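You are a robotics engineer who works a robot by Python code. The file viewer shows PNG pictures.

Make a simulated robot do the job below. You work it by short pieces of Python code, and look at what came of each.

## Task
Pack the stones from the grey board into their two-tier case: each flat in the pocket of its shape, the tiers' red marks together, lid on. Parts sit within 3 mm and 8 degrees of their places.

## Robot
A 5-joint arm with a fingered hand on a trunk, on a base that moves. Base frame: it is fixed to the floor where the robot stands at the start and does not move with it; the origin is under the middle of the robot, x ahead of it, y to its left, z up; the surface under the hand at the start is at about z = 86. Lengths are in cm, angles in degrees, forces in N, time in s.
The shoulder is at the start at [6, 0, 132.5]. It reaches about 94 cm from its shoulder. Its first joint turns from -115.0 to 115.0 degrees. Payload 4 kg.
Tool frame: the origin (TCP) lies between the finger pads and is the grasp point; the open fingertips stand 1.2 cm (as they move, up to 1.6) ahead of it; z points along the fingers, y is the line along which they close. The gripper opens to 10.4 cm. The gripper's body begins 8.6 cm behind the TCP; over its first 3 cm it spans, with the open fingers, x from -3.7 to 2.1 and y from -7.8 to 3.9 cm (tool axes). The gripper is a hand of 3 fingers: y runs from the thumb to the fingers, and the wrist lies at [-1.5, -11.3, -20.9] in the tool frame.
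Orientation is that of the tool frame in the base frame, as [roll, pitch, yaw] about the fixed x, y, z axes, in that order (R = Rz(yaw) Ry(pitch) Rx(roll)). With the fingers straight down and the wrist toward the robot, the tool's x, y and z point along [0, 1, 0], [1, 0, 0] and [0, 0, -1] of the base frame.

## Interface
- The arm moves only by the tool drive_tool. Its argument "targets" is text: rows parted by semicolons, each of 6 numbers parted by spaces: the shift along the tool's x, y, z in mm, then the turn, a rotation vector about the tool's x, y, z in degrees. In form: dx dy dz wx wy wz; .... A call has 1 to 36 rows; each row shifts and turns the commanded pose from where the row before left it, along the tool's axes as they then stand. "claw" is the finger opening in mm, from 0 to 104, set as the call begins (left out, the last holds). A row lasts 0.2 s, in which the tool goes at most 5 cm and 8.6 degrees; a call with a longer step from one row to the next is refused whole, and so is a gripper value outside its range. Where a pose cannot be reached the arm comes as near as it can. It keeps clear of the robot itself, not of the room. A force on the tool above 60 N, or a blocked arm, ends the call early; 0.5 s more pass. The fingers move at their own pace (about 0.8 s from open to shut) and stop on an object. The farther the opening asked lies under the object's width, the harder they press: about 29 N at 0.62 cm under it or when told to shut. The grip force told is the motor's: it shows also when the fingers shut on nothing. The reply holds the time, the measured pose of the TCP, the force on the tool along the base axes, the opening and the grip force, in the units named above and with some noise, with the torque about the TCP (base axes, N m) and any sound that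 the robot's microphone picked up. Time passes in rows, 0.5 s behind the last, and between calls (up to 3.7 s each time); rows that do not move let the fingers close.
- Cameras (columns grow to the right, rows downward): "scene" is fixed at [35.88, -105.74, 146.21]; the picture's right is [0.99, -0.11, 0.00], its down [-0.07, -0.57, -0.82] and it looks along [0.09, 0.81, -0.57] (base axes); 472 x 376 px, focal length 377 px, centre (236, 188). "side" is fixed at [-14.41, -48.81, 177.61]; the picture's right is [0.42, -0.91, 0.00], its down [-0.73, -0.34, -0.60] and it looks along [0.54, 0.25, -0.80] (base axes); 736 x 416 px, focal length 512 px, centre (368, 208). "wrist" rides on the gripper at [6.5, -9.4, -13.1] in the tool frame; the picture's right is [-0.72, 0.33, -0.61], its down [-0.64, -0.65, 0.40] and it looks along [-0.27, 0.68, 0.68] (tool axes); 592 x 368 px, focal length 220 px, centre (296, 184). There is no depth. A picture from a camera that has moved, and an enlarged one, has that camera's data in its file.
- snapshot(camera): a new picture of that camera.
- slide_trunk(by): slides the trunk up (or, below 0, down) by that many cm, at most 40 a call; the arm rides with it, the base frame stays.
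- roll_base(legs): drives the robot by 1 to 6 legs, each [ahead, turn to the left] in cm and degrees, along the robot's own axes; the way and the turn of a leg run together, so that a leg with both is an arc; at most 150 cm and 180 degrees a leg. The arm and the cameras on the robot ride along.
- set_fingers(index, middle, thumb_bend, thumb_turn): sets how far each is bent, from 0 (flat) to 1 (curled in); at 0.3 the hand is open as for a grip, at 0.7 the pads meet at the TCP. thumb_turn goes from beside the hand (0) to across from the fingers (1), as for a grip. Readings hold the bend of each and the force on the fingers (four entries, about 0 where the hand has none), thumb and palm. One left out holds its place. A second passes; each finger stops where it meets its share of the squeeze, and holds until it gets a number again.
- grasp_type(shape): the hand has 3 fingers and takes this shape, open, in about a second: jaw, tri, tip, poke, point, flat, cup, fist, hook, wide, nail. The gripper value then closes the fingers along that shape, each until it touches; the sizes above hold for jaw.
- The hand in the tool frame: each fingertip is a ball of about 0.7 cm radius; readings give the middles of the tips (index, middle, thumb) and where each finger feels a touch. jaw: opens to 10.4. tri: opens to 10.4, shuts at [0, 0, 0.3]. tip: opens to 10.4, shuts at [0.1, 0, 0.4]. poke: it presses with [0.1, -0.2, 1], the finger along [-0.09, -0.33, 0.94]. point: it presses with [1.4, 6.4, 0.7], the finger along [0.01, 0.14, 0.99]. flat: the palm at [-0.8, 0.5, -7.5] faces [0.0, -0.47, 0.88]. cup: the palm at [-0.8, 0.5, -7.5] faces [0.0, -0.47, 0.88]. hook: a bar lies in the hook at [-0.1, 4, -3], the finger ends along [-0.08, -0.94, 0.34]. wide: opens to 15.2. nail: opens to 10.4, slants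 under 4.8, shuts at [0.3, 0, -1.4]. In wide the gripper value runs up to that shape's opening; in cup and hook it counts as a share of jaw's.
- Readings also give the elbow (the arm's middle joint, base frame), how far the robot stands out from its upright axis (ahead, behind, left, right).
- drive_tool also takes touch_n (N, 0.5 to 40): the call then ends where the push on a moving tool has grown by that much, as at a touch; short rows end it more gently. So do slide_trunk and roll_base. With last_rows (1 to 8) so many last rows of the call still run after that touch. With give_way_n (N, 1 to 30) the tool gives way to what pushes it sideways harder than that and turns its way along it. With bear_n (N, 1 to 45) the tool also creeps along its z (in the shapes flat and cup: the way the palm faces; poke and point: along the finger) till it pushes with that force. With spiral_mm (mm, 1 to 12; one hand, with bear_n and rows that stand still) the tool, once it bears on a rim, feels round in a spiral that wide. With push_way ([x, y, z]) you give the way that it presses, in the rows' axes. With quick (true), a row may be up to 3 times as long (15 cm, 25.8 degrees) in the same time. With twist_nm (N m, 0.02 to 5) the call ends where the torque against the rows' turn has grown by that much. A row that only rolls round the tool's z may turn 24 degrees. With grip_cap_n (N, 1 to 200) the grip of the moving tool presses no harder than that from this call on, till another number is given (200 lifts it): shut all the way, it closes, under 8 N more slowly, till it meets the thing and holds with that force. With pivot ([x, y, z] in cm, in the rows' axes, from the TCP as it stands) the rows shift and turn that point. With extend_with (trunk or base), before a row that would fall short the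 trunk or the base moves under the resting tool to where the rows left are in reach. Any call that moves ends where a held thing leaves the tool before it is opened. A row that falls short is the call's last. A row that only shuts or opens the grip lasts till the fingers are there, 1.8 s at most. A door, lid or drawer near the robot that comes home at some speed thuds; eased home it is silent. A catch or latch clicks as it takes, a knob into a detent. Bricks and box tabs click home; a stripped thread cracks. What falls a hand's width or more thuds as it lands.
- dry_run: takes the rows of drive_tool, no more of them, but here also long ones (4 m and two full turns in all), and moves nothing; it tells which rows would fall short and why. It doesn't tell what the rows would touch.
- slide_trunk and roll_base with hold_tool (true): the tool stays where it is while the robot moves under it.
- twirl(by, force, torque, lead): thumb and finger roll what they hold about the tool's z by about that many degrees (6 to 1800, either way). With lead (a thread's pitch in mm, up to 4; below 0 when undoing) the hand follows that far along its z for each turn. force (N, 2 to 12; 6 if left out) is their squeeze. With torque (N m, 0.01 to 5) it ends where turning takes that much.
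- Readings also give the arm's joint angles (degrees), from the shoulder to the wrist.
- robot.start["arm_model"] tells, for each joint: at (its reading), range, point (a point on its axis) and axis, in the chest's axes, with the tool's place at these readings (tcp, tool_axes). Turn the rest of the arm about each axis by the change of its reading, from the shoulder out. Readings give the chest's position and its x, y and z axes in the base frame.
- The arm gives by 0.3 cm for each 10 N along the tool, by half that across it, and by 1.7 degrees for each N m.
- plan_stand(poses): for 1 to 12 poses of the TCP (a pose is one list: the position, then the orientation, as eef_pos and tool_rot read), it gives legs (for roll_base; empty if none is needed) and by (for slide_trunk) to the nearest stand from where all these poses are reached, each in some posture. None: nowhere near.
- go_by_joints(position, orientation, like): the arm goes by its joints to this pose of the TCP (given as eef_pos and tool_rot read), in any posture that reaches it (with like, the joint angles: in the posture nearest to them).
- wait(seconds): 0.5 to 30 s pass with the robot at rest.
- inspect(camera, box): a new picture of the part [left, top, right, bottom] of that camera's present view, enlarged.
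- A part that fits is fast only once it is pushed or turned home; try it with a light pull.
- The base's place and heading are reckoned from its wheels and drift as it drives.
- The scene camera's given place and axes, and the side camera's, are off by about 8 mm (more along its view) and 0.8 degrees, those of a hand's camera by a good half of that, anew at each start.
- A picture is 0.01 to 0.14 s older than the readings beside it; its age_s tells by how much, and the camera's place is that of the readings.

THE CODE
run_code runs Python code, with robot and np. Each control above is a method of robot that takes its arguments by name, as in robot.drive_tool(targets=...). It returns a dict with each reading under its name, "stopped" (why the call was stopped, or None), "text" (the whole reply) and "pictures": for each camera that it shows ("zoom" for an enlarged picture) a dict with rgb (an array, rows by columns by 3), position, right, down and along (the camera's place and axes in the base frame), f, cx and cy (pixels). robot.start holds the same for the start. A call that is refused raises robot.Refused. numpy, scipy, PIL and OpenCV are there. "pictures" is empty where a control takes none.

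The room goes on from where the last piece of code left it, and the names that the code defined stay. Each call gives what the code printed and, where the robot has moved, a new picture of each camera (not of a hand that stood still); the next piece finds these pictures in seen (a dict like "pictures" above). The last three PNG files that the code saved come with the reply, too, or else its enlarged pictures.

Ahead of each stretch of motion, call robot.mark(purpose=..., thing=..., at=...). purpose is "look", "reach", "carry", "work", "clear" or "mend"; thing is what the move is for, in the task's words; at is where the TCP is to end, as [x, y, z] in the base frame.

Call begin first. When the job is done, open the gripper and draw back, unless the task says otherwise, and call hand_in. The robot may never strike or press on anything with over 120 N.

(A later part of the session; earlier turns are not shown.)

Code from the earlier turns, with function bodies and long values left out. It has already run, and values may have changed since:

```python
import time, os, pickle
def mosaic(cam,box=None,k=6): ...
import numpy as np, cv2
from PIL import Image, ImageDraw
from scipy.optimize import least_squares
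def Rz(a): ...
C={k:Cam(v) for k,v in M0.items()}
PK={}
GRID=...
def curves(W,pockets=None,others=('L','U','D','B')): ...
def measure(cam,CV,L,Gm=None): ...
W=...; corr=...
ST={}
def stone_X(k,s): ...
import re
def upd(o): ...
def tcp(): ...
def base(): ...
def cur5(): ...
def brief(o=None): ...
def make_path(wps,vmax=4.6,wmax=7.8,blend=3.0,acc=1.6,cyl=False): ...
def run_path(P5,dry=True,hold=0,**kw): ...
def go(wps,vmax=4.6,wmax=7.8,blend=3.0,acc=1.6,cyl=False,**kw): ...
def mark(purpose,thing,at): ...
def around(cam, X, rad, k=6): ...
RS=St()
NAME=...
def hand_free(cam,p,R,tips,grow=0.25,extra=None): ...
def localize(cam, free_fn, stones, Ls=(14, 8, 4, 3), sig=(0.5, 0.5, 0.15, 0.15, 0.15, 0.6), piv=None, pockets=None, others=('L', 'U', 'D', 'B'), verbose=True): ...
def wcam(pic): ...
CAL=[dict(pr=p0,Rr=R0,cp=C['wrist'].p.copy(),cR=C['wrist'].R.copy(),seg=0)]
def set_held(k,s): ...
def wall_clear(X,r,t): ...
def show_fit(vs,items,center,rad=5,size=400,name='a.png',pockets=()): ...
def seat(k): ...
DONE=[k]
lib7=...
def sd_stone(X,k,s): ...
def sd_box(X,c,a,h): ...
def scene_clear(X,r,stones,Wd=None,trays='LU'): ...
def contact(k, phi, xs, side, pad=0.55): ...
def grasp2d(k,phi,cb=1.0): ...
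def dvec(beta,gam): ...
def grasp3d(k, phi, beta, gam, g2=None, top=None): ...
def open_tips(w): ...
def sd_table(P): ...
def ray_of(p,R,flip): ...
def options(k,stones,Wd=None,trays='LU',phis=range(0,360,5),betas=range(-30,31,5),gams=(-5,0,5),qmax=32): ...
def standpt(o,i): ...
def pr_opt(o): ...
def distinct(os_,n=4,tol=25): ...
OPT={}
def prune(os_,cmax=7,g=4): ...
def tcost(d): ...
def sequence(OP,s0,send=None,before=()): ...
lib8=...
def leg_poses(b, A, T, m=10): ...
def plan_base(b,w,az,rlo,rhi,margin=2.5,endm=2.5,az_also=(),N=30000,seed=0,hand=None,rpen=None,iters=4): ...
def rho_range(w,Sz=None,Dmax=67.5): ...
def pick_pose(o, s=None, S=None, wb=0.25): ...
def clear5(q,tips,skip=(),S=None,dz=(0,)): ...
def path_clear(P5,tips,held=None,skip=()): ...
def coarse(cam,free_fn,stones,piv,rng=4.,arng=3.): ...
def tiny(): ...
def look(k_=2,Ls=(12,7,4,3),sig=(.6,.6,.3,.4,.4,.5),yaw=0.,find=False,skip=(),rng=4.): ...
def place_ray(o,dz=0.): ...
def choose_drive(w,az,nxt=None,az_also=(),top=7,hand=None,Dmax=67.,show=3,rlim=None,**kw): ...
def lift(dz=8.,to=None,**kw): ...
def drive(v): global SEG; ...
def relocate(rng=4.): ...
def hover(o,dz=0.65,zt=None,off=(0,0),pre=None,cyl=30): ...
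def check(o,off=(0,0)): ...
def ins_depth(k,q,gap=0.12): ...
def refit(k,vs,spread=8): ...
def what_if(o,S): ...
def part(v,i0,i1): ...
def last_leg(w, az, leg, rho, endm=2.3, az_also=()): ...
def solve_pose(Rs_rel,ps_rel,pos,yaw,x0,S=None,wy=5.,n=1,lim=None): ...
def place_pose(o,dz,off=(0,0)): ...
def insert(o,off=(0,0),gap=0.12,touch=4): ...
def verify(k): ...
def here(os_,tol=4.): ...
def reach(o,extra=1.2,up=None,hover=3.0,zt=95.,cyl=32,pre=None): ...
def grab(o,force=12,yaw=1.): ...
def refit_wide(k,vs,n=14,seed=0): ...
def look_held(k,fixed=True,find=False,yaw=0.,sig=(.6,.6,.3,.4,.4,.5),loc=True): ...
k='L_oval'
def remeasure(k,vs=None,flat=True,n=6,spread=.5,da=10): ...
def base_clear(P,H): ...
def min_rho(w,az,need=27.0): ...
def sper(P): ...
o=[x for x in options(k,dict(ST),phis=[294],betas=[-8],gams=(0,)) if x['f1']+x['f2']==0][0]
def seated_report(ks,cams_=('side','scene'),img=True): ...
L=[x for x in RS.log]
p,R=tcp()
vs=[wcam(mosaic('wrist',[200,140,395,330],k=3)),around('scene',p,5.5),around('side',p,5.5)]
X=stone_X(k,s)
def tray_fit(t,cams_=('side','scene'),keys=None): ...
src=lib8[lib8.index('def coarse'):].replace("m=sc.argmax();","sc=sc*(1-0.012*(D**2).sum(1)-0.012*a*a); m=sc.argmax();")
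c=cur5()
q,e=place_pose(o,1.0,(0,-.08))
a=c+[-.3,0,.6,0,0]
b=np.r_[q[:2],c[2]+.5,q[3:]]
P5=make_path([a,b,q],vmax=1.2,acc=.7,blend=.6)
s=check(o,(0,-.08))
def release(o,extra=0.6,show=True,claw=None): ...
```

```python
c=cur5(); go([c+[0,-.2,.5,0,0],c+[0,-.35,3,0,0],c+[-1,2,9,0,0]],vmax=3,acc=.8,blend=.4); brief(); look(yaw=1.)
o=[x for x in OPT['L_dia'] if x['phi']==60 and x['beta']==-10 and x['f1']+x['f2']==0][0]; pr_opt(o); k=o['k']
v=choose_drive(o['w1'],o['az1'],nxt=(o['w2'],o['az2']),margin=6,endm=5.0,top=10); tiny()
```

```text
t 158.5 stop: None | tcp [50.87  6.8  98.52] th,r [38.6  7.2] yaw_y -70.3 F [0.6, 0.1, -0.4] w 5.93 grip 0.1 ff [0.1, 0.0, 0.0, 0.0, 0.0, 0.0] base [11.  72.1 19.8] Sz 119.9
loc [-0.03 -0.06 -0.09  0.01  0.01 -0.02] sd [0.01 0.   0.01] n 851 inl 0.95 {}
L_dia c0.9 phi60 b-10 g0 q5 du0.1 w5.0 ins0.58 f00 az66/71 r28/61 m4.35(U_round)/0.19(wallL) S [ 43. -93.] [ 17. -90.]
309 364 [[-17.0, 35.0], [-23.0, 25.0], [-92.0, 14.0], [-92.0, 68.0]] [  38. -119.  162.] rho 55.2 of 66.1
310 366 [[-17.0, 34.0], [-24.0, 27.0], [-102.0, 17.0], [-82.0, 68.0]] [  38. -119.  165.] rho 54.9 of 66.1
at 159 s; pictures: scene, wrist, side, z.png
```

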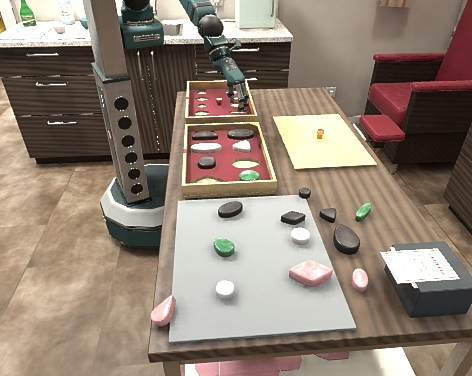

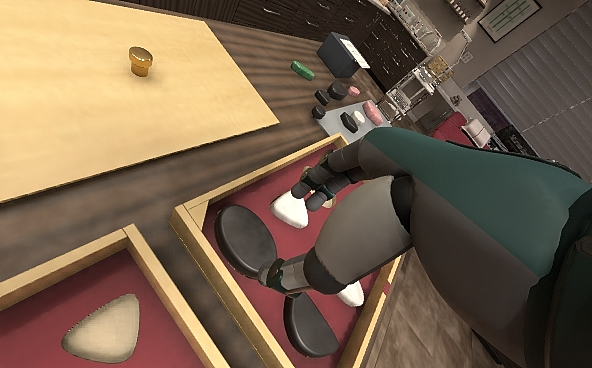

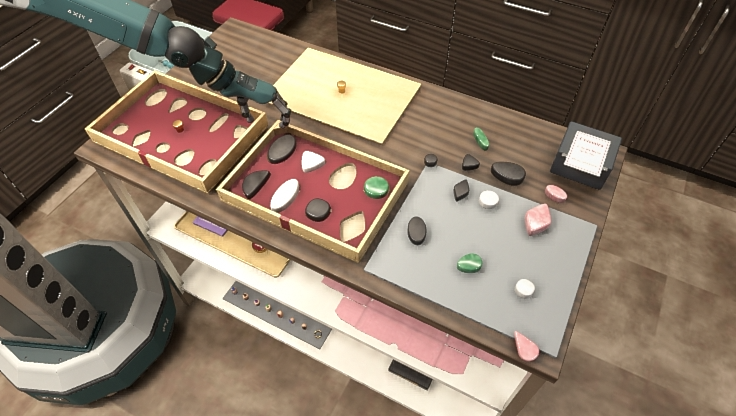

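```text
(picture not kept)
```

```python
mark('reach',NAME[k],ST[k]['p']+[0,0,1])
v1=part(v,0,3); print(v1['end'],v1['minclear']); r=drive(v1); inl=relocate(5); assert inl>0.8 and not r['stopped']
v2=last_leg(o['w1'],o['az1'],v['legs'][3],52,endm=5.); print(v2['end']); assert v2['minclear']>4
r=drive(v2); inl=relocate(4); q,g=pick_pose(o); print(q,g['beta'],g['phi']); tiny()
```

```text
[-16.01 -50.89  94.04] 3.4057338962458026
odo [-13.6 -50.5  95.1] planned [-16.  -50.9  94. ] t 166.4 stop None
coarse [-1.   -0.25] 0.0 score 228 med 54 n 463
loc [-0.01 -0.16  0.01  0.04  0.02 -0.45] sd [0.01 0.01 0.01] n 315 inl 0.99 {}
base [-17.2 -50.7  93.6] clear 12.7
last leg [-92.5  74.3] miss 0.0 drho 0.0 minclear 7.4
[  39.04 -116.01  167.88]
odo [  38.4 -115.4  170.1] planned [  39.  -116.   167.9] t 171.8 stop None
coarse [-0.75  1.  ] 0.0 score 485 med 290 n 853
loc [-0.15 -0.13  0.2  -0.1   0.09  0.25] sd [0.01 0.01 0.02] n 1204 inl 0.92 {}
base [  38.5 -115.1  168.1] clear 9.9
[ 57.46 -55.23  88.88  38.04  15.52] -9.486987648812418 59.903502231010044
at 172 s; pictures: scene, wrist, side, z.png
```

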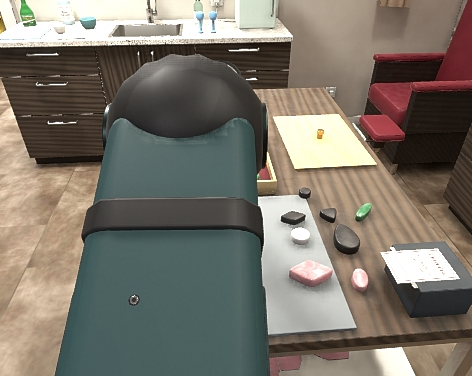

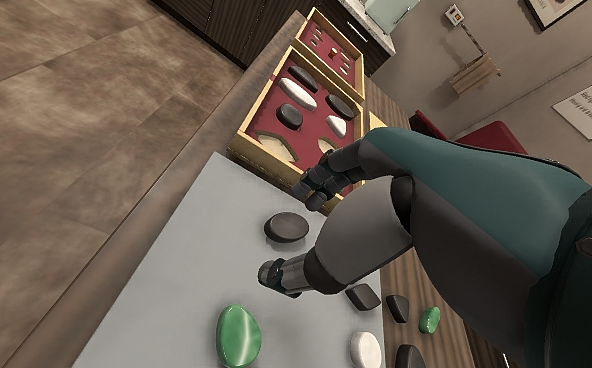

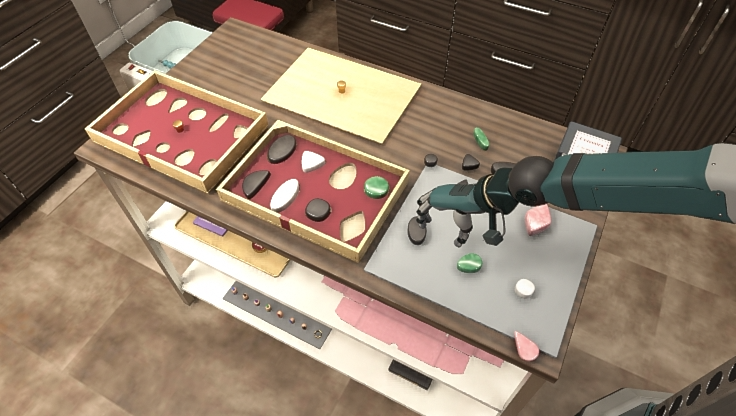

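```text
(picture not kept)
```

```python
def pick(o,force=15,extra=1.2,up=8.5,**kw):
    k=o['k']; reach(o,extra=extra,**kw); ok=grab(o,force=force); assert ok
    w,az,yaw,pp,RR=place_ray(o); mark('carry',NAME[k],pp); r=lift(up); assert not r['stopped']
    s,vs=look_held(k); show_fit(vs,[(k,s)],s['p'],rad=6); w,az,yaw,pp,RR=place_ray(o); print('place az %.1f minrho %.1f'%(az,min_rho(w,az))); return w,az,pp
o['top']=0.25; w,az,pp=pick(o)
nx=[x for x in OPT['L_egg'] if x['phi']==295 and x['beta']==-10 and x['f1']+x['f2']==0][0]; pr_opt(nx)
v=choose_drive(w,az,nxt=(nx['w2'],nx['az2']),az_also=(37,),margin=3.5,endm=3.)
```

```text
pick [ 57.5 -55.2  88.8  38.   15.5] phi 60 beta -9.5 gam -0.0 q 5 w 5.00 z [1.61 1.33 1.59] clear {} path {} D 52.7
t 174.0 stop: None | tcp [ 57.38 -55.28  91.88] th,r [38.2 15.7] yaw_y 52.4 F [-0.2, 0.7, -0.1] w 6.28 grip 0.0 ff [0.0, 0.1, 0.0, 0.1, 0.0, 0.0] base [  38.5 -115.2  168.1] Sz 119.9
loc [-0.    0.05 -0.1  -0.08  0.07  0.07] sd [0.01 0.01 0.02] n 578 inl 0.97 {}
corr [ 0.08 -0.   -2.95 -0.2  -0.12] phi 60 beta -9.5 gam -0.0 {'L_dia': 0.56}
t 175.1 stop: None | tcp [ 57.48 -55.16  88.98] th,r [37.7 15.5] yaw_y 52.6 F [0.2, -0.1, 0.9] w 6.28 grip 0.0 ff [0.0, 0.0, 0.1, 0.0, 0.0, 0.0] base [  38.5 -115.1  168.2] Sz 119.8
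t 176.6 stop: None | tcp [ 57.47 -55.18  88.95] th,r [37.7 15.5] yaw_y 52.6 F [-1.3, -0.3, 0.2] w 4.51 grip 15.1 ff [9.6, 5.3, 0.0, 0.1, 14.9, 0.1] base [  38.5 -115.1  168.2] Sz 119.8
tips [[0.65, 2.72, 0.45], [-1.11, 2.96, 0.38], [0.04, -3.26, 0.31]] touch [[0.55, 2.47, 0.35], [-1.12, 2.54, 0.42], [0.08, -2.7, 0.45]]
loc [-0.04 -0.03 -0.1  -0.02  0.13  0.01] sd [0.01 0.01 0.02] n 467 inl 0.98 {}
held [ 57.41 -55.3   88.08] a -7.7 tilt [ 1.2 -1.1] [(33, 1.0), (0, nan), (49, 1.0)] slip [ 0.03 -0.04 -0.11] [-1.7 -0.1  0.1]
moved [-0.08 -0.05  0.02] turned -0.4
t 178.2 stop: None | tcp [ 57.54 -55.33  97.4 ] th,r [37.7 15.4] yaw_y 52.5 F [0.2, -0.1, -2.4] w 4.47 grip 15.3 ff [9.0, 5.6, 0.1, 0.1, 14.5, 0.1] base [  38.5 -115.1  168.2] Sz 119.8
loc [-0.07  0.05  0.06  0.06  0.16  0.05] sd [0.01 0.01 0.02] n 717 inl 0.99 {}
held [ 57.51 -55.37  96.64] a -8.1 tilt [ 0.  -0.7] [(34, 1.0), (0, nan), (54, 0.98)] slip [-0.05  0.04  0.05] [ 1.1 -0.2  0.5]
place az 71.1 minrho 61.5
L_egg c2.5 phi295 b-10 g0 q12 du-0.2 w5.6 ins0.58 f00 az37/-54 r56/61 m4.06(U_long)/0.61(L_round) S [ 16. -89.] [ 6. 46.]
59 309 [[26.0, -51.0]] [  19. -100.  118.] rho 66.3 of 66.3
73 326 [[5.0, -33.0], [20.0, 0.0]] [ 20. -99. 135.] rho 66.3 of 66.3
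60 328 [[28.0, -63.0]] [ 19. -97. 105.] rho 62.3 of 66.3
at 178 s; pictures: scene, wrist, side, a.png
```

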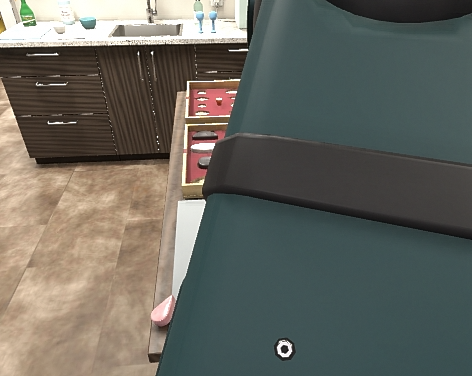

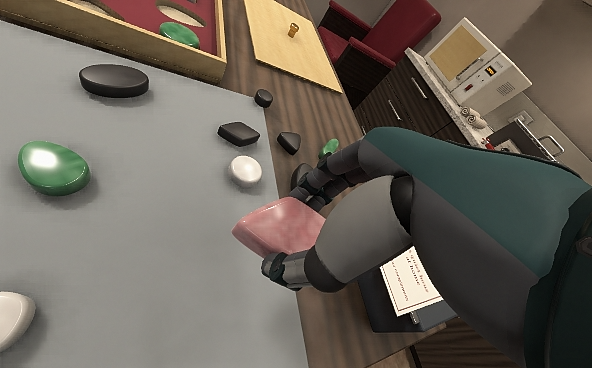

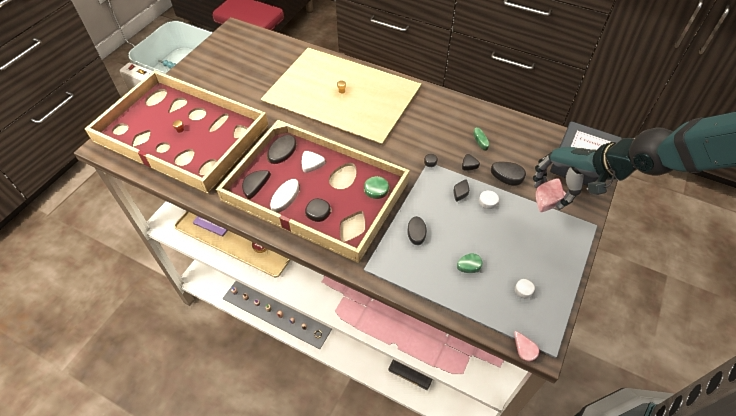

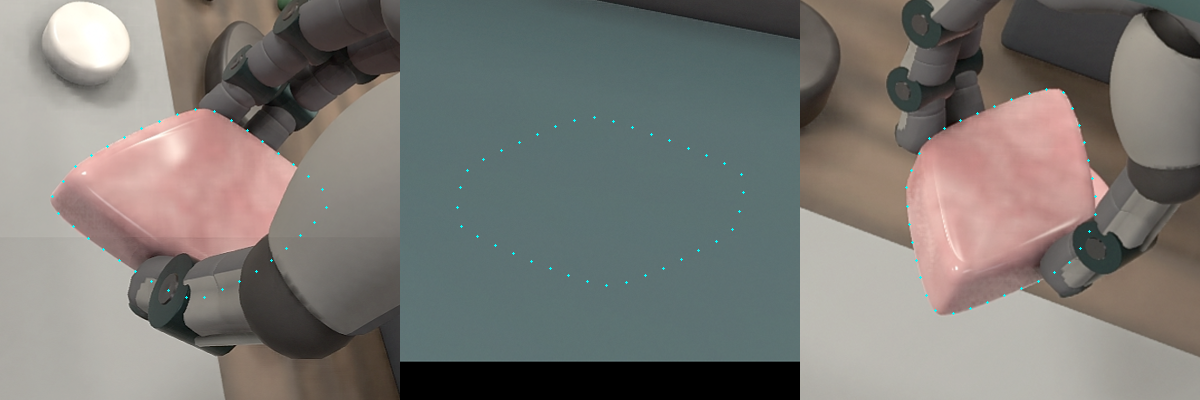

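```python
v2=last_leg(w,az,v['legs'][0],65.3,endm=3.,az_also=(37,)); drive(v2); inl=relocate(3); assert inl>0.85
s,vs=look_held(k,fixed=False,loc=False); s=hover(o,dz=0.9,off=(0,.04))
```

```text
last leg [ 26.2 -54.7] miss 0.0 drho 0.0 minclear 6.6
odo [ 19.3 -99.4 112.3] planned [ 18.9 -99.2 113.6] t 181.1 stop None
base [ 18.9 -99.2 113.6] clear 6.6
Traceback (most recent call last):
  File "code77", line 2, in <module>
    v2=last_leg(w,az,v['legs'][0],65.3,endm=3.,az_also=(37,)); drive(v2); inl=relocate(3); assert inl>0.85
                                                                                                  ^^^^^^^^
AssertionError
at 181 s; pictures: scene, wrist, side, 785_zoom.png, 786_zoom.png, 787_zoom.png
```

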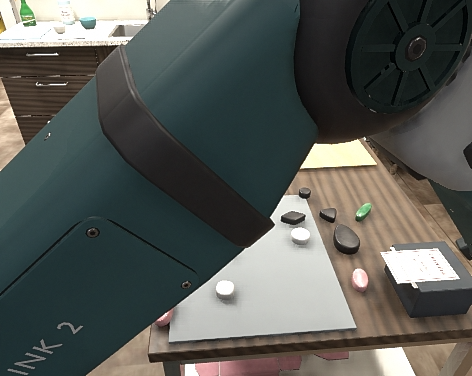

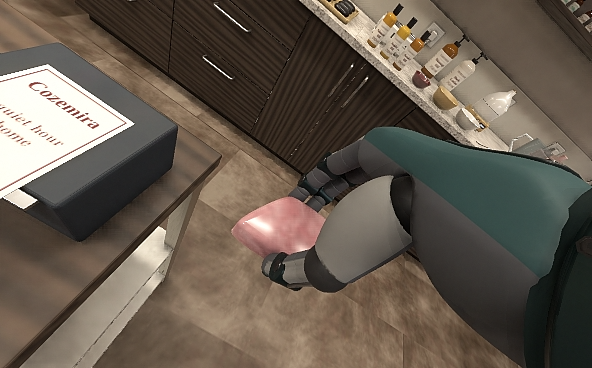

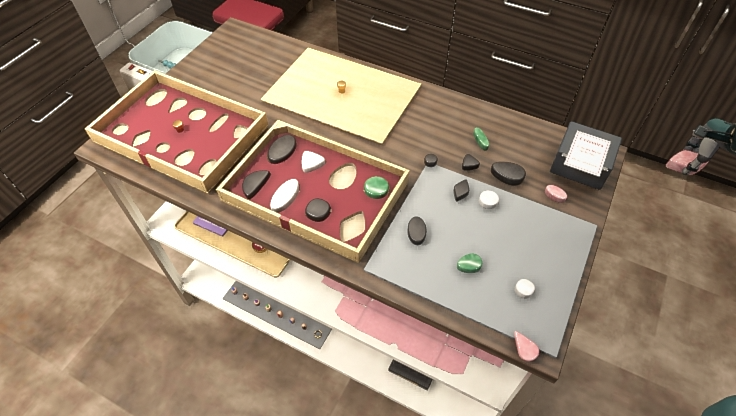

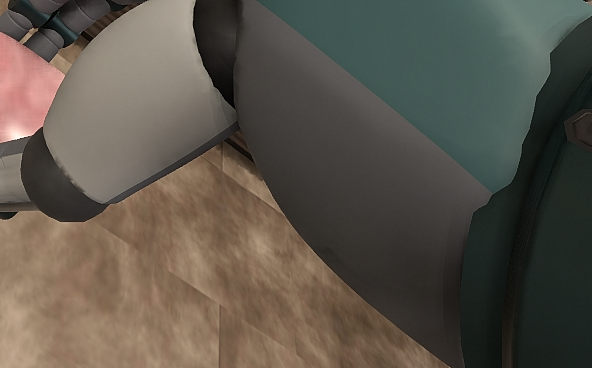

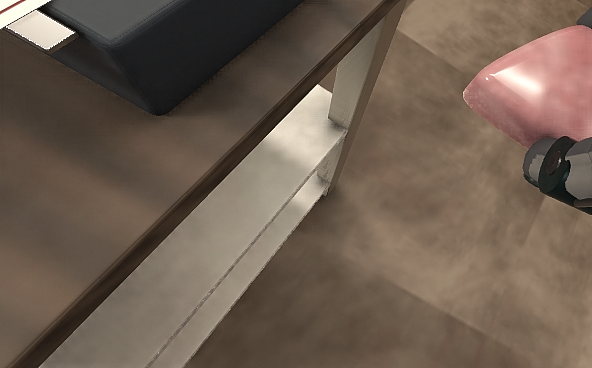

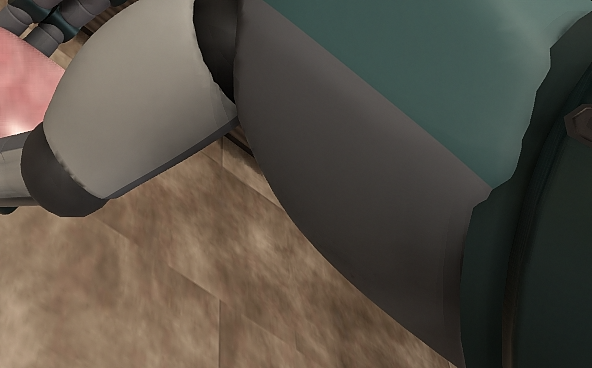

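```python
tiny()
def relocate(rng=4.):
    n0=len(CAL); ea,et=RS.ea,RS.et.copy(); cz,inl=look(find=True,yaw=1.,sig=(1,1,.3,.4,.4,1.5),rng=rng)
    good=inl>0.8 and RS.locn>=110 and RS.locsd<0.06
    if not good: RS.ea,RS.et=ea,et
    b=base(); print('base',b.round(1),'clear %.1f'%base_clear(b[:2],b[2]),'' if good else 'NOT FIXED'); RS.fixed=good; return inl if good else 0.
_loc=localize
def localize(cam,free_fn,stones,**kw):
    import io,contextlib
    f=io.StringIO()
    with contextlib.redirect_stdout(f): x,inl=_loc(cam,free_fn,stones,**kw)
    t=f.getvalue().strip(); RS.locn=int(re.search(r' n (\d+)',t).group(1)); RS.locsd=max(float(a) for a in re.search(r'sd \[(.*?)\]',t).group(1).split())
    if not RS.quiet or inl<0.8: print(t)
    return x,inl
RS.quiet=True
def to_pocket(o,dz=0.8,off=(0,0),pre=None,cyl=34):
    k=o['k']
    if not RS.fixed:
        q,e=place_pose(o,W[k[0]+'z']-W[k[0]+'in']+1.5,off); c=cur5(); top=q.copy(); top[2]=max(q[2]+2,c[2]-1)
        P5=make_path((pre or [])+[top,q],vmax=4.3,blend=2.2,cyl=cyl); cl=path_clear(P5,RS.tips,RS.held); print('high',q.round(1),cl); assert not cl
        mark('carry',NAME[k],q); run_path(P5); brief(); assert relocate()>0.8
        look_held(k,fixed=False,loc=False); q,e=place_pose(o,dz,off); c=cur5(); mid=np.r_[q[:2],c[2]-.8,q[3:]]
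        P5=make_path([mid,q],vmax=1.6,acc=.8,blend=.7); cl=path_clear(P5,RS.tips,RS.held); d,zb=ins_depth(k,q)
        print('hover',q.round(1),'err',e.round(1),'path',cl,'in',clear5(q,RS.tips,skip=[k],dz=(0,-d/2,-d)),'depth %.2f'%(d-zb)); assert min(cl.values(),default=1)>0
        run_path(P5); brief(); return check(o,off)
    look_held(k,fixed=False,loc=False); return hover(o,dz=dz,off=off,pre=pre,cyl=cyl)
def aligned(s): return np.linalg.norm(RS.err[0])<0.45 and abs(RS.err[1])<4.5 and s['fit'][0][1]>.85
RS.fixed=False; s=to_pocket(o,off=(0,.04))
if aligned(s):
    r=insert(o,off=(0,.04))
    if RS.short<0.3: release(o,claw=round(RS.g['w']*10+3))
```

```text
high [ 39.3 -19.8  93.7  37.4  16.1] {}
t 185.4 stop: None | tcp [ 39.13 -19.64  93.74] th,r [37.4 16.3] yaw_y 58.2 F [0.2, -0.1, -1.8] w 4.44 grip 14.8 ff [8.6, 5.8, 0.0, 0.0, 14.4, 0.0] base [ 18.8 -99.1 113.5] Sz 119.9
coarse [-0.5  -0.25] 0.75 score 616 med 348 n 997
base [ 19.1 -99.7 114.2] clear 7.1 
held [ 38.51 -19.98  92.89] a -1.9 tilt [ 1.9 -0.6] [(34, 1.0)] slip [0.07 0.04 0.06] [-1.9  0.4 -0.2]
hover [ 39.3 -19.8  90.8  35.4  16.2] err [0.  0.1 0. ] path {'wallL': 0.66} in {'wallL': 0.44} depth 0.46
t 186.5 stop: None | tcp [ 39.46 -19.81  90.82] th,r [35.6 16.4] yaw_y 58.1 F [-0.2, 0.2, -2.1] w 4.44 grip 15.0 ff [8.7, 5.8, 0.0, 0.0, 14.4, 0.1] base [ 19.1 -99.6 114.2] Sz 119.9
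[99, 97, 94, 93, 90, 90, 88, 88, 64, 53]
held [ 39.31 -19.95  90.24] a -3.1 tilt [-0.8  1.1] [(34, 0.91), (44, 0.95), (30, 0.87)] slip [ 0.04 -0.1  -0.23] [1.4 0.4 0.6]
to pocket [-0.02  0.1 ] yaw 0.7
insert [-0.02  0.09 -1.43  1.15 -0.78] err [0.1 0.4 0. ] depth 0.32 {'wallL': 0.41}
t 187.9 stop: None | tcp [ 39.53 -19.74  89.44] th,r [36.7 15.1] yaw_y 59.1 F [-1.2, 0.5, 0.8] w 4.46 grip 15.0 ff [8.3, 7.7, 0.0, 0.0, 14.8, 0.0] base [ 19.  -99.7 114.2] Sz 119.9
reached dz -0.00 dF [-1.   0.3  2.9]
t 188.9 stop: None | tcp [ 39.57 -19.78  89.41] th,r [36.8 15.1] yaw_y 59.1 F [-1.2, -0.3, 1.7] w 5.12 grip 0.0 ff [0.1, 2.3, 0.1, 0.0, 0.0, 0.0] base [ 19.  -99.7 114.2] Sz 119.9
[[0.73, 3.38, 0.32], [-1.09, 3.16, 0.43], [0.11, -3.52, 0.28]]
at 189 s; pictures: scene, wrist, side, z.png, a.png
```

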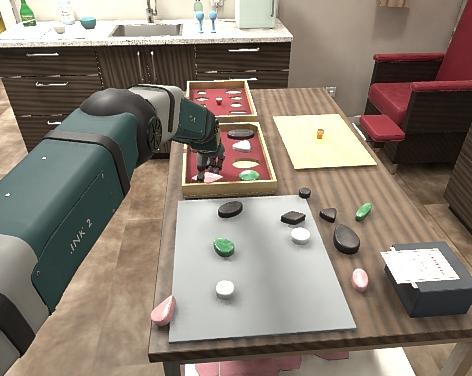

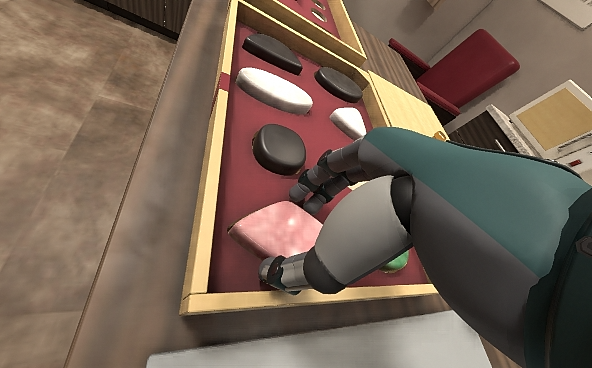

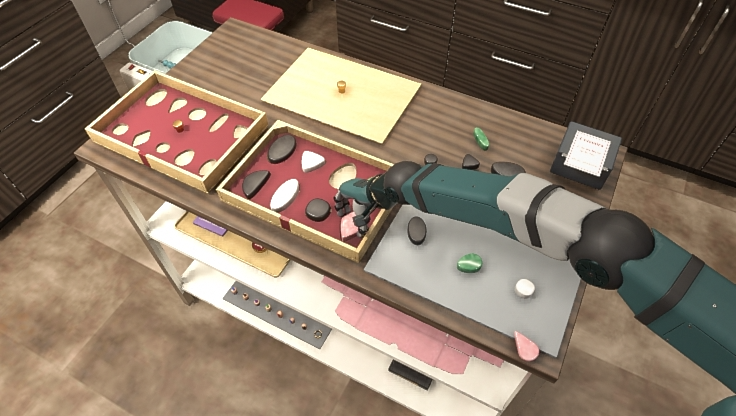

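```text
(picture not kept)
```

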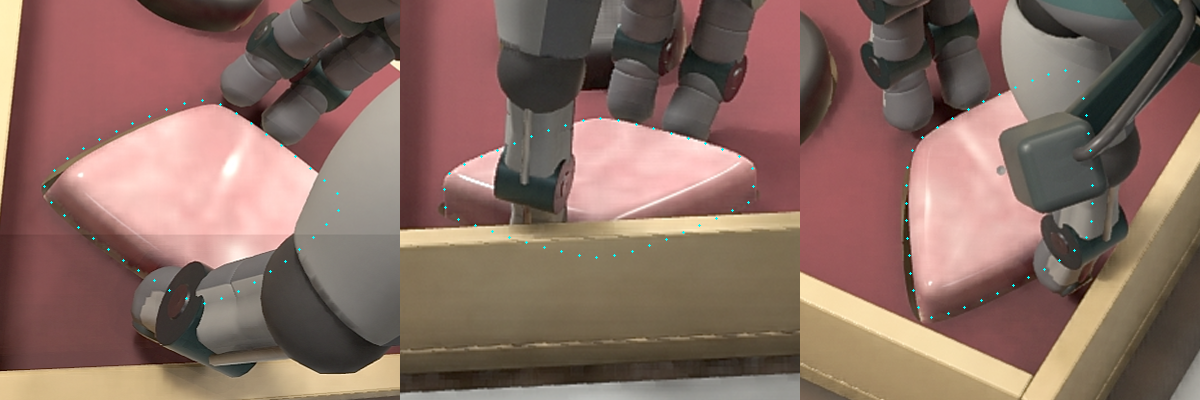

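```python
tiny(); k='L_egg'; os_=[x for x in options(k,dict(ST),phis=range(286,306,2),betas=range(-18,-4,2),gams=(0,)) if x['f1']+x['f2']==0]
h_=here(os_,1.3)
for x in h_[:4]: pr_opt(x); print('  ',np.round(x['d']),x['z'].round(2))
o=h_[0]; o['top']=0.22
c=cur5(); a=c+[0,0.1,3.2,0,0]; mark('clear',NAME['L_dia'],a); go([a],vmax=2,acc=1.2)
w,az,pp=pick(o,force=16,pre=[c+[1.5,-1,6,0,0]],up=9.5)
```

```text
L_egg c2.5 phi298 b-10 g0 q13 du-0.2 w5.7 ins0.58 f00 az40/-51 r54/57 m3.86(U_long)/0.66(L_round) S [ 19. -91.] [ 5. 41.]
   [ 12.  -9. -19.] [1.66 1.36 1.63]
L_egg c2.6 phi294 b-14 g0 q11 du-0.3 w5.6 ins0.47 f00 az41/-51 r52/54 m4.28(U_long)/0.55(L_round) S [ 21. -91.] [ 6. 38.]
   [ 11.  -6. -18.] [1.66 1.25 1.59]
L_egg c2.7 phi292 b-16 g0 q10 du-0.3 w5.5 ins0.41 f00 az41/-50 r52/54 m4.19(U_round)/0.52(L_round) S [ 21. -91.] [ 5. 38.]
   [ 10.  -4. -16.] [1.66 1.19 1.57]
L_egg c2.7 phi296 b-12 g0 q13 du-0.2 w5.6 ins0.53 f00 az41/-51 r53/56 m4.02(U_long)/0.61(L_round) S [ 20. -91.] [ 6. 39.]
   [ 13.  -8. -19.] [1.66 1.31 1.61]
pick [ 68.4 -46.3  88.   38.2  17.1] phi 298 beta -10.5 gam 0.0 q 13 w 5.70 z [1.64 1.33 1.61] clear {} path {} D 59.4
t 192.9 stop: None | tcp [ 68.23 -46.57  91.06] th,r [38.3 17.3] yaw_y 26.9 F [0.5, 0.3, 0.1] w 6.94 grip 0.1 ff [0.0, 0.0, 0.1, 0.0, 0.1, 0.0] base [ 19.  -99.7 114.2] Sz 119.9
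corr [ 0.38  0.04 -2.88 -0.09 -0.48] phi 298 beta -10.3 gam 0.0 {'L_egg': 0.53}
t 194.1 stop: None | tcp [ 68.31 -46.19  87.95] th,r [38.3 16.7] yaw_y 27.3 F [0.5, 0.0, 0.2] w 6.94 grip 0.1 ff [0.0, 0.0, 0.1, 0.0, 0.0, 0.0] base [ 18.8 -99.5 114.2] Sz 119.9
t 195.8 stop: None | tcp [ 68.32 -46.2   87.92] th,r [38.3 16.7] yaw_y 27.3 F [0.1, 0.8, -0.1] w 5.0 grip 15.9 ff [9.6, 4.9, 0.0, 0.0, 13.7, 0.1] base [ 18.8 -99.5 114.2] Sz 119.9
tips [[0.56, 3.0, 0.38], [-1.13, 2.79, 0.41], [-0.01, -3.62, 0.31]] touch [[0.62, 2.69, 0.42], [-0.99, 2.28, 0.43], [-0.02, -3.24, 0.32]]
held [ 68.3  -45.76  87.26] a 90.1 tilt [0.1 0.1] [(36, 1.0), (30, 0.93), (42, 0.95)] slip [ 0.07 -0.16  0.17] [ 0.2  0.1 -1. ]
moved [-0.06 -0.03  0.01] turned 1.0
t 197.3 stop: None | tcp [ 68.56 -46.11  97.51] th,r [38.3 16.8] yaw_y 27.3 F [0.4, 0.3, -2.7] w 4.9 grip 15.8 ff [9.6, 5.8, 0.0, 0.1, 15.0, 0.0] base [ 19.  -99.5 114.2] Sz 119.9
[97, 97, 96, 95, 95, 95, 94, 94, 93, 75]
held [ 68.38 -45.73  96.48] a 90.1 tilt [ 0.  -0.5] [(36, 0.69), (31, 0.94), (44, 0.98)] slip [-0.04 -0.04  0.09] [-0.5 -0.3 -0. ]
place az -51.3 minrho 57.0
at 197 s; pictures: scene, wrist, side, z.png, a.png
```

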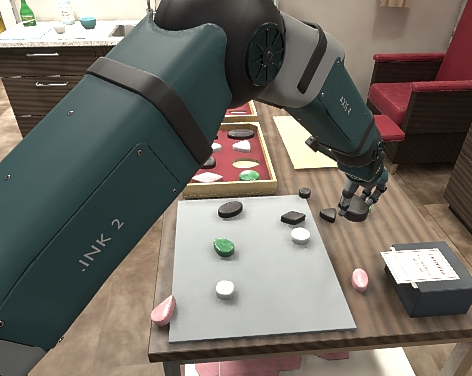

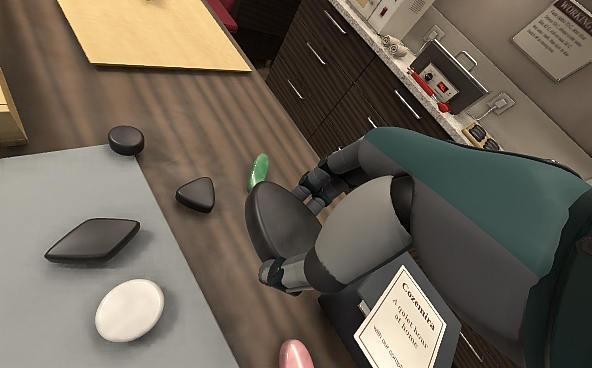

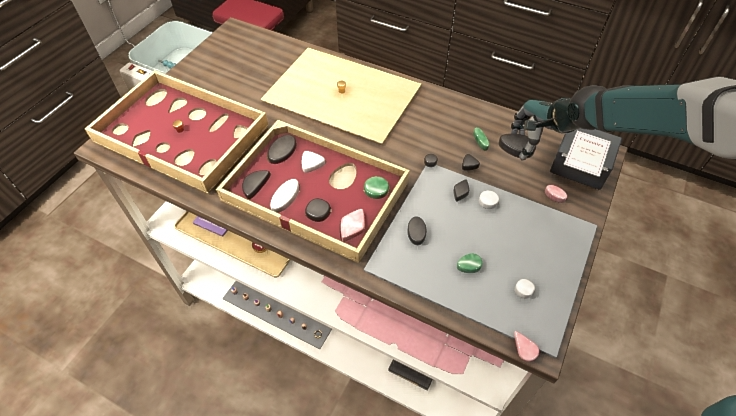

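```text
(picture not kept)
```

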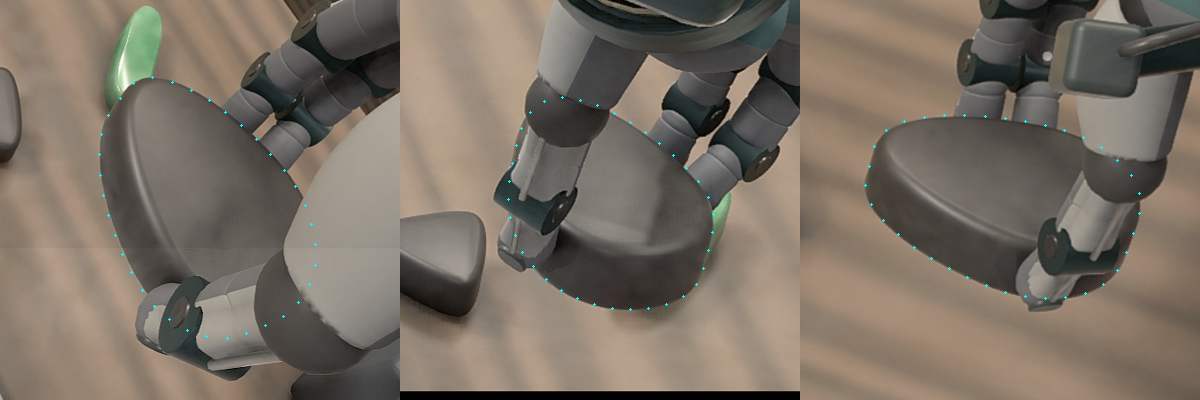

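```python
tiny(); v=choose_drive(w,az-1,nxt=None,az_also=(-15,),margin=5,endm=3.,Dmax=67.,show=5)
hand=(Rz(-base()[2])@(tcp()[0]-np.r_[base()[:2],0]))[:2]
for i in range(1,len(v['legs'])+1):
    e=part(v,0,i); print(e['end'].round(0),round(e['minclear'],1),(Rz(e['end'][2])[:2,:2]@hand+e['end'][:2]).round(0))
```

```text
264 264 [[-9.0, 48.0], [72.0, -57.0], [102.0, -57.0]] [-0. 40. 48.] rho 61.1 of 66.3
264 264 [[-6.0, 49.0], [102.0, -77.0], [72.0, -42.0]] [ 1. 38. 43.] rho 58.8 of 66.3
271 271 [[-9.0, 44.0], [131.0, -83.0], [49.0, -46.0]] [ 0. 39. 29.] rho 58.0 of 66.3
282 282 [[-11.0, 43.0], [146.0, -86.0], [40.0, -57.0]] [ 0. 40. 15.] rho 57.7 of 66.3
307 307 [[-17.0, 31.0], [28.0, -0.0], [144.0, -88.0], [22.0, -57.0]] [-0. 42. -0.] rho 57.7 of 66.3
[  26. -106.  162.] 7.1 [ 19. -33.]
[-23. -56. 106.] 5.8 [ 35. -10.]
[-0. 40. 48.] 3.2 [69. 16.]
at 197 s; pictures: z.png
```

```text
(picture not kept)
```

```python
tiny()
def travel(v,w,az,az_also=(),endm=2.8,tail=40.,refresh=None):
    legs=v['legs']; tot=np.abs(legs[:,0]).sum()
    if tot<95:
        r=drive(v); assert not r['stopped']; return relocate()
    a,t=legs[-1]
    if abs(a)>tail+20: f=tail/abs(a); legs=np.vstack([legs[:-1],[a*(1-f),t*(1-f)],[a*f,t*f]])
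    v1=part(dict(legs=legs),0,len(legs)-1); r=drive(v1); assert not r['stopped']; relocate()
    if refresh: w,az=refresh()
    v2=last_leg(w,az,legs[-1],v['rho'],endm=endm if RS.fixed else endm+1,az_also=az_also); assert v2['minclear']>2.2
    r=drive(v2); assert not r['stopped']; return relocate()
def refresh():
    look_held(o['k'],fixed=False,loc=False); return place_ray(o)[:2]
mark('carry',NAME[k],pp); travel(v,w,az-1,az_also=(-15,),refresh=refresh)
s=to_pocket(o)
if aligned(s):
    r=insert(o)
    if RS.short<0.3: release(o,claw=round(RS.g['w']*10+4))
```

```text
odo [-22.4   4.6  68.5] planned [-20.5   5.6  70.6] t 207.0 stop None
coarse [-1.25  0.75] 0.75 score 288 med 80 n 486
base [-21.6   5.5  71.4] clear 19.4 
held [51.18 11.3  96.51] a 49.9 tilt [ 0.6 -0.5] [(37, 1.0)] slip [ 0.04  0.08 -0.01] [ 0.8  1.1 -2.5]
last leg [ 44.  -26.7] miss -1.2 drho 0.5 minclear 2.6
odo [ 1.5 42.6 43.6] planned [ 1.5 42.5 44.7] t 209.9 stop None
coarse [0.   0.75] 0.0 score 70 med 19 n 170
base [ 1.5 42.5 44.7] clear 2.6 NOT FIXED
high [ 50.6 -12.   93.8  38.   16.5] {}
t 212.6 stop: None | tcp [ 50.27 -12.03  93.66] th,r [38.1 16.2] yaw_y -67.5 F [-0.1, -0.6, -2.3] w 4.68 grip 15.8 ff [9.0, 6.2, 0.1, 0.0, 14.5, 0.1] base [ 1.5 42.4 44.7] Sz 119.9
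coarse [0.25 0.75] 0.0 score 307 med 109 n 553
base [ 1.4 43.1 45. ] clear 2.6 
held [ 50.98 -11.05  93.05] a -1.1 tilt [ 0.3 -0.2] [(37, 1.0)] slip [-0.   -0.01  0.  ] [ 0.3 -0.2 -0.8]
hover [ 50.5 -12.   90.8  38.2  17.3] err [ 0.6 -0.8  0. ] path {} in {'L_round': 0.82} depth 0.57
t 213.7 stop: None | tcp [ 50.73 -11.98  90.95] th,r [38.3 17.7] yaw_y -68.7 F [0.2, -0.5, -2.2] w 4.68 grip 16.3 ff [9.1, 5.3, 0.1, 0.0, 14.0, 0.1] base [ 1.4 43.1 45. ] Sz 119.9
held [ 51.22 -11.94  89.95] a -3.9 tilt [0.4 0.1] [(36, 1.0), (48, 0.96), (35, 1.0)] slip [ 0.06 -0.02 -0.05] [-0.1 -1.4  1.4]
to pocket [-0.14  0.02] yaw 1.5
insert [-0.1   0.04 -1.34  0.35 -1.94] err [-0.7  1.  -0. ] depth 0.57 {'L_round': 0.83}
t 215.0 stop: None | tcp [ 50.59 -11.94  89.39] th,r [38.4 15.9] yaw_y -67.2 F [0.2, 0.5, -2.2] w 4.68 grip 16.6 ff [9.1, 5.2, 0.0, 0.0, 14.0, 0.1] base [ 1.3 43.  45. ] Sz 119.9
reached dz -0.07 dF [0. 1. 0.]
t 216.1 stop: None | tcp [ 50.43 -11.96  89.33] th,r [38.4 15.9] yaw_y -67.3 F [0.8, -0.7, 0.0] w 6.16 grip 0.0 ff [0.1, 0.1, 0.0, 0.0, 0.0, 0.1] base [ 1.3 43.  45. ] Sz 119.9
[[0.56, 3.79, 0.41], [-1.07, 3.82, 0.39], [-0.02, -3.98, 0.3]]
at 216 s; pictures: scene, wrist, side, z.png, a.png
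```

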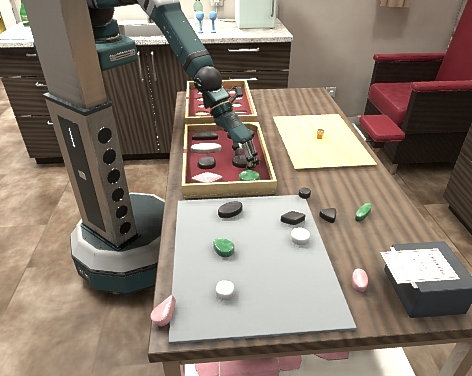

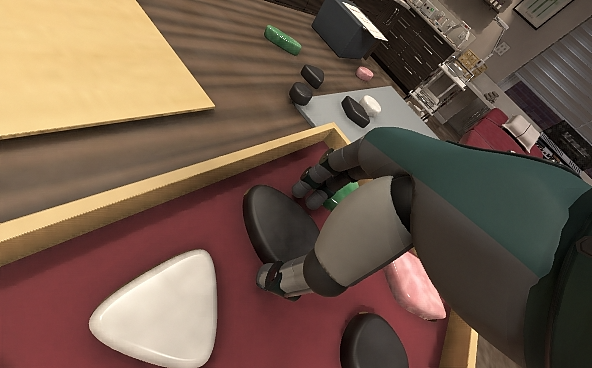

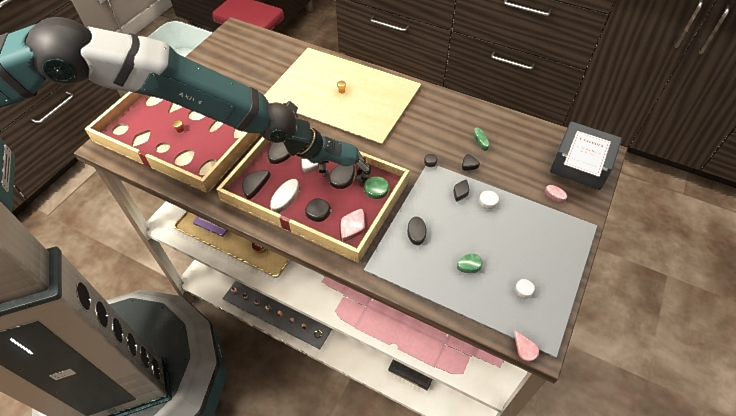

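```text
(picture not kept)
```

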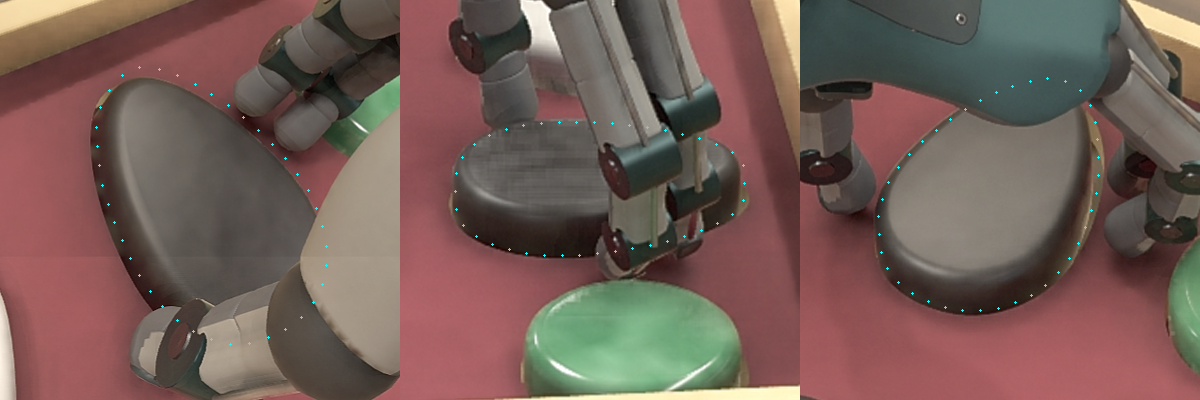

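```python
a1=around('scene',[77.5,2,88.5],2.2); a2=around('side',[77.5,2,88.5],2.2); a3=C['side'].set(corr['side']); a4=C['scene'].set(corr['scene'])
def vslice(c,X0,u,h0,h1,w,ppc=60):
    # upright picture through X0 along the horizontal direction u
    s=(np.arange(int(2*w*ppc))+.5)/ppc-w; z=h1-(np.arange(int((h1-h0)*ppc))+.5)/ppc
    X=np.zeros((len(z),len(s),3)); X[...,0]=X0[0]+s*u[0]; X[...,1]=X0[1]+s*u[1]; X[...,2]=z[:,None]
    im=(255*(c.sample(c.proj(X))/255.)**.7).astype(np.uint8)
    for zz in np.arange(np.ceil(h0),h1): i=int((h1-zz)*ppc); im[min(i,len(z)-1),:12]=(0,255,255); cv2.putText(im,str(int(zz)),(14,i+4),0,.4,(0,255,255),1)
    im[-12:,np.arange(0,im.shape[1],ppc)]=(0,255,255)
    return im
def perp(c,X): d=np.asarray(X)[:2]-c.p[:2]; d/=np.linalg.norm(d); return np.array([d[1],-d[0]])
KU=np.array([W['Ux'],W['Uy']]); KD=np.array([W['Dx'],W['Dy']]); Q=Rz(W['Ua'])[:2,:2]; QD=Rz(W['Da'])[:2,:2]
ims=[vslice(a4,KU,perp(a4,KU),85.5,92,2),vslice(a1,KD,perp(a1,KD),85.5,92,2),
 vslice(a3,KU+Q@[-W['hx'],-W['hy']+1],Q@[0,-1],85.5,92,3),vslice(a3,KU+Q@[W['hx']-1,-W['hy']],Q@[1,0],85.5,92,3),vslice(a4,KD+QD@[-W['Dhx']+1,-W['Dhy']],QD@[1,0],85.5,92,3)]
Image.fromarray(np.hstack(ims)).save('a.png')
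```

```text
at 216 s; pictures: a.png
```

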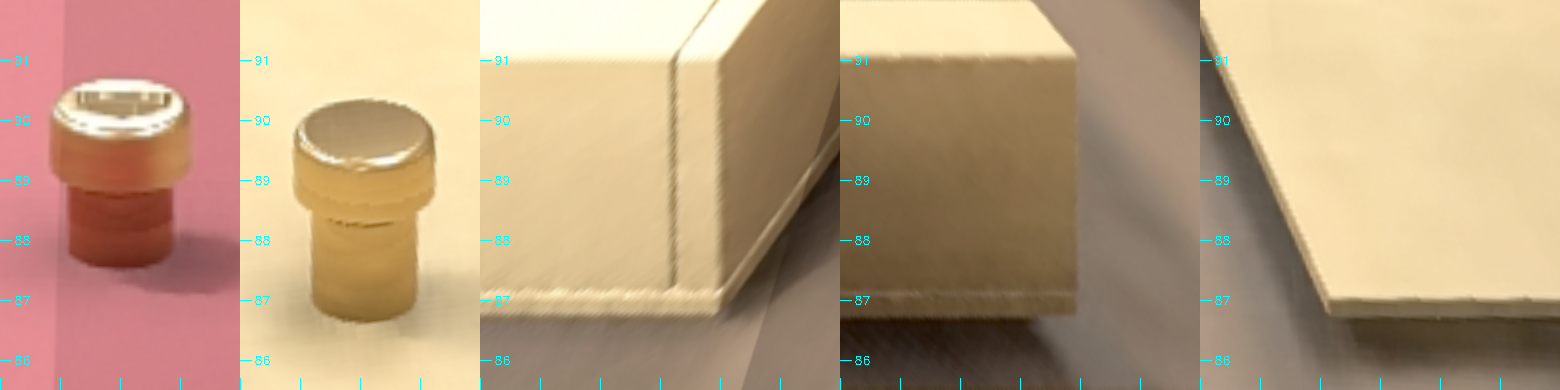

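```python
tiny()
W2=dict(W); W2.update(Ux=W['Lx'],Uy=W['Ly'],Ua=W['La'],Uz=W['Uz']+3.5,Uin=W['Uin']+3.5)
src=lib7[lib7.index('def grasp3d'):lib7.index('def open_tips')].replace('lim+.1-z[0],lim+.4-z[1]','lim+.0-z[0],lim+.05-z[1]').replace('(0.1 if top is None','(0.08 if top is None'); exec(src)
src=lib7[lib7.index('def options'):lib7.index('def standpt')].replace("(g['q']/12)**2","(g['q']/9)**2+max(0,g['q']-15)**2/8").replace("6*max(0,.6-g['ins'])**2*4","16*max(0,.45-g['ins'])**2").replace("(f1+f2)*1.0","(f1+f2)*1.5").replace("20*max(0,.3-m2)**2","20*max(0,.25-m2)**2"); exec(src)
UK=[j for j in GRID if j[0]=='U']; stones={j:ST[j] for j in UK}; t0=time.time()
for kk in UK:
    n=PK[kk]['n']
    OPT[kk]=options(kk,stones,W2,'U',phis=range(0,360,6 if n else 10),betas=range(-20,21,5),gams=(0,),qmax=24) if n else None
    if n:
        for x in distinct(OPT[kk],4,20): pr_opt(x)
print(time.time()-t0)
```

```text
U_oval c9.2 phi12 b-10 g0 q16 du-0.1 w6.1 ins0.27 f01 az50/23 r49/64 m3.22(wallU)/-0.13(wallU) S [  7. -81.] [  3. -12.]
U_oval c11.5 phi12 b10 g0 q16 du-0.1 w6.1 ins0.32 f01 az24/-3 r35/60 m2.61(wallU)/-0.29(wallU) S [  2. -52.] [4. 9.]
U_oval c13.0 phi318 b-5 g0 q22 du-0.0 w5.1 ins0.40 f00 az-10/-38 r30/46 m5.08(wallU)/0.05(wallU) S [  3. -27.] [ 5. 40.]
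U_oval c13.0 phi192 b10 g0 q16 du-0.1 w6.1 ins0.32 f11 az24/-3 r58/60 m3.54(wallU)/-0.29(wallU) S [  1. -51.] [4. 9.]
U_tear c1.8 phi258 b-10 g0 q7 du0.4 w3.4 ins0.27 f00 az126/-91 r34/64 m8.97(U_sq)/2.76(wallU) S [ 53. -93.] [53. 75.]
U_tear c3.2 phi60 b10 g0 q14 du-0.3 w3.4 ins0.32 f00 az-61/45 r35/61 m9.27(U_sq)/0.42(wallU) S [  3. -19.] [  2. -52.]
U_tear c3.5 phi264 b-5 g0 q10 du0.4 w3.4 ins0.40 f10 az-55/-92 r52/65 m8.67(U_sq)/2.96(wallU) S [  3. -23.] [54. 76.]
U_tear c5.6 phi300 b-10 g0 q14 du0.8 w3.3 ins0.27 f10 az9/-49 r34/58 m7.45(U_sq)/0.53(wallU) S [  1. -63.] [ 6. 51.]
U_long c6.3 phi78 b20 g0 q12 du0.1 w2.3 ins0.04 f00 az96/51 r45/64 m3.19(U_tri)/2.73(wallU) S [ 81. -94.] [  3. -74.]
U_long c6.8 phi282 b-20 g0 q12 du0.1 w2.2 ins-0.01 f00 az-11/-56 r60/64 m3.17(U_tri)/3.01(wallU) S [  3. -25.] [ 6. 48.]
U_tri c1.9 phi348 b-5 g0 q7 du-0.3 w3.9 ins0.40 f00 az91/-8 r46/36 m3.43(U_small)/0.05(wallU) S [ 71. -94.] [  3. -17.]
U_tri c1.9 phi228 b-5 g0 q7 du-0.3 w3.9 ins0.40 f00 az-29/-8 r60/36 m1.84(U_long)/0.05(wallU) S [ 4. -4.] [  3. -17.]
U_tri c2.9 phi342 b10 g0 q10 du-0.4 w3.9 ins0.32 f00 az66/-33 r50/44 m3.51(U_small)/0.09(wallU) S [ 43. -93.] [4. 9.]
U_tri c5.9 phi264 b5 g0 q15 du0.3 w4.0 ins0.44 f00 az-6/15 r54/40 m1.14(U_long)/-0.13(wallU) S [  3. -30.] [  3. -35.]
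U_sq c1.4 phi84 b0 g0 q10 du0.2 w3.3 ins0.49 f00 az69/-8 r26/24 m4.20(U_egg)/0.69(wallU) S [ 28. -92.] [ 4. 10.]
U_sq c1.4 phi354 b0 g0 q10 du0.2 w3.3 ins0.49 f00 az-21/-8 r29/24 m6.05(U_tear)/0.69(wallU) S [  2. -44.] [ 4. 10.]
U_sq c1.7 phi168 b5 g0 q11 du0.2 w3.3 ins0.44 f00 az146/-21 r55/26 m5.02(U_tear)/0.81(wallU) S [ 96. -93.] [ 4. 19.]
U_sq c1.9 phi102 b-5 g0 q12 du0.2 w3.3 ins0.40 f00 az94/16 r24/26 m4.01(U_egg)/0.75(wallU) S [ 44. -93.] [ 3. -6.]
U_dia c0.4 phi66 b5 g0 q4 du-0.1 w3.3 ins0.44 f00 az57/57 r52/60 m0.96(U_round)/2.36(wallU) S [ 25. -92.] [  1. -61.]
U_dia c0.8 phi120 b0 g0 q7 du0.4 w3.3 ins0.49 f00 az118/-62 r54/56 m0.81(U_round)/2.58(wallU) S [ 90. -94.] [ 7. 58.]
U_dia c1.7 phi66 b-10 g0 q4 du-0.1 w3.3 ins0.27 f00 az77/-103 r44/65 m0.83(U_round)/0.73(wallU) S [ 48. -93.] [55. 75.]
U_dia c2.5 phi312 b-5 g0 q14 du0.2 w3.6 ins0.40 f00 az-43/-44 r61/34 m0.47(U_round)/1.81(wallU) S [ 4. 11.] [ 5. 30.]
U_egg c1.7 phi294 b-5 g0 q11 du-0.0 w3.9 ins0.40 f00 az69/-62 r38/54 m5.51(U_sq)/2.19(wallU) S [ 25. -92.] [ 6. 43.]
U_egg c2.8 phi72 b10 g0 q7 du0.2 w3.8 ins0.32 f10 az7/57 r52/56 m6.83(U_sq)/1.98(wallU) S [  2. -50.] [  2. -70.]
U_egg c4.2 phi48 b10 g0 q13 du-0.1 w4.3 ins0.32 f10 az-17/33 r52/32 m8.98(U_sq)/1.17(wallU) S [  3. -34.] [  2. -38.]
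U_egg c4.2 phi312 b-10 g0 q16 du0.1 w4.3 ins0.27 f00 az93/-37 r36/29 m5.08(U_sq)/1.18(wallU) S [ 46. -93.] [4. 9.]
U_ell c8.3 phi12 b0 g0 q20 du-0.0 w4.5 ins0.49 f00 az84/10 r25/25 m1.13(card)/0.31(wallU) S [ 65. -94.] [  3. -28.]
U_ell c8.7 phi54 b15 g0 q18 du-0.0 w3.5 ins0.18 f00 az107/33 r26/32 m0.00(card)/0.16(wallU) S [ 78. -94.] [  2. -44.]
U_ell c10.5 phi192 b10 g0 q20 du-0.0 w4.5 ins0.32 f10 az71/-3 r50/24 m0.77(card)/0.24(wallU) S [ 54. -93.] [  3. -19.]
U_ell c10.5 phi6 b20 g0 q19 du0.1 w4.6 ins0.04 f00 az53/-21 r32/25 m3.38(card)/0.12(wallU) S [ 40. -93.] [ 3. -7.]
20.07268714904785
at 216 s; pictures: z.png
```

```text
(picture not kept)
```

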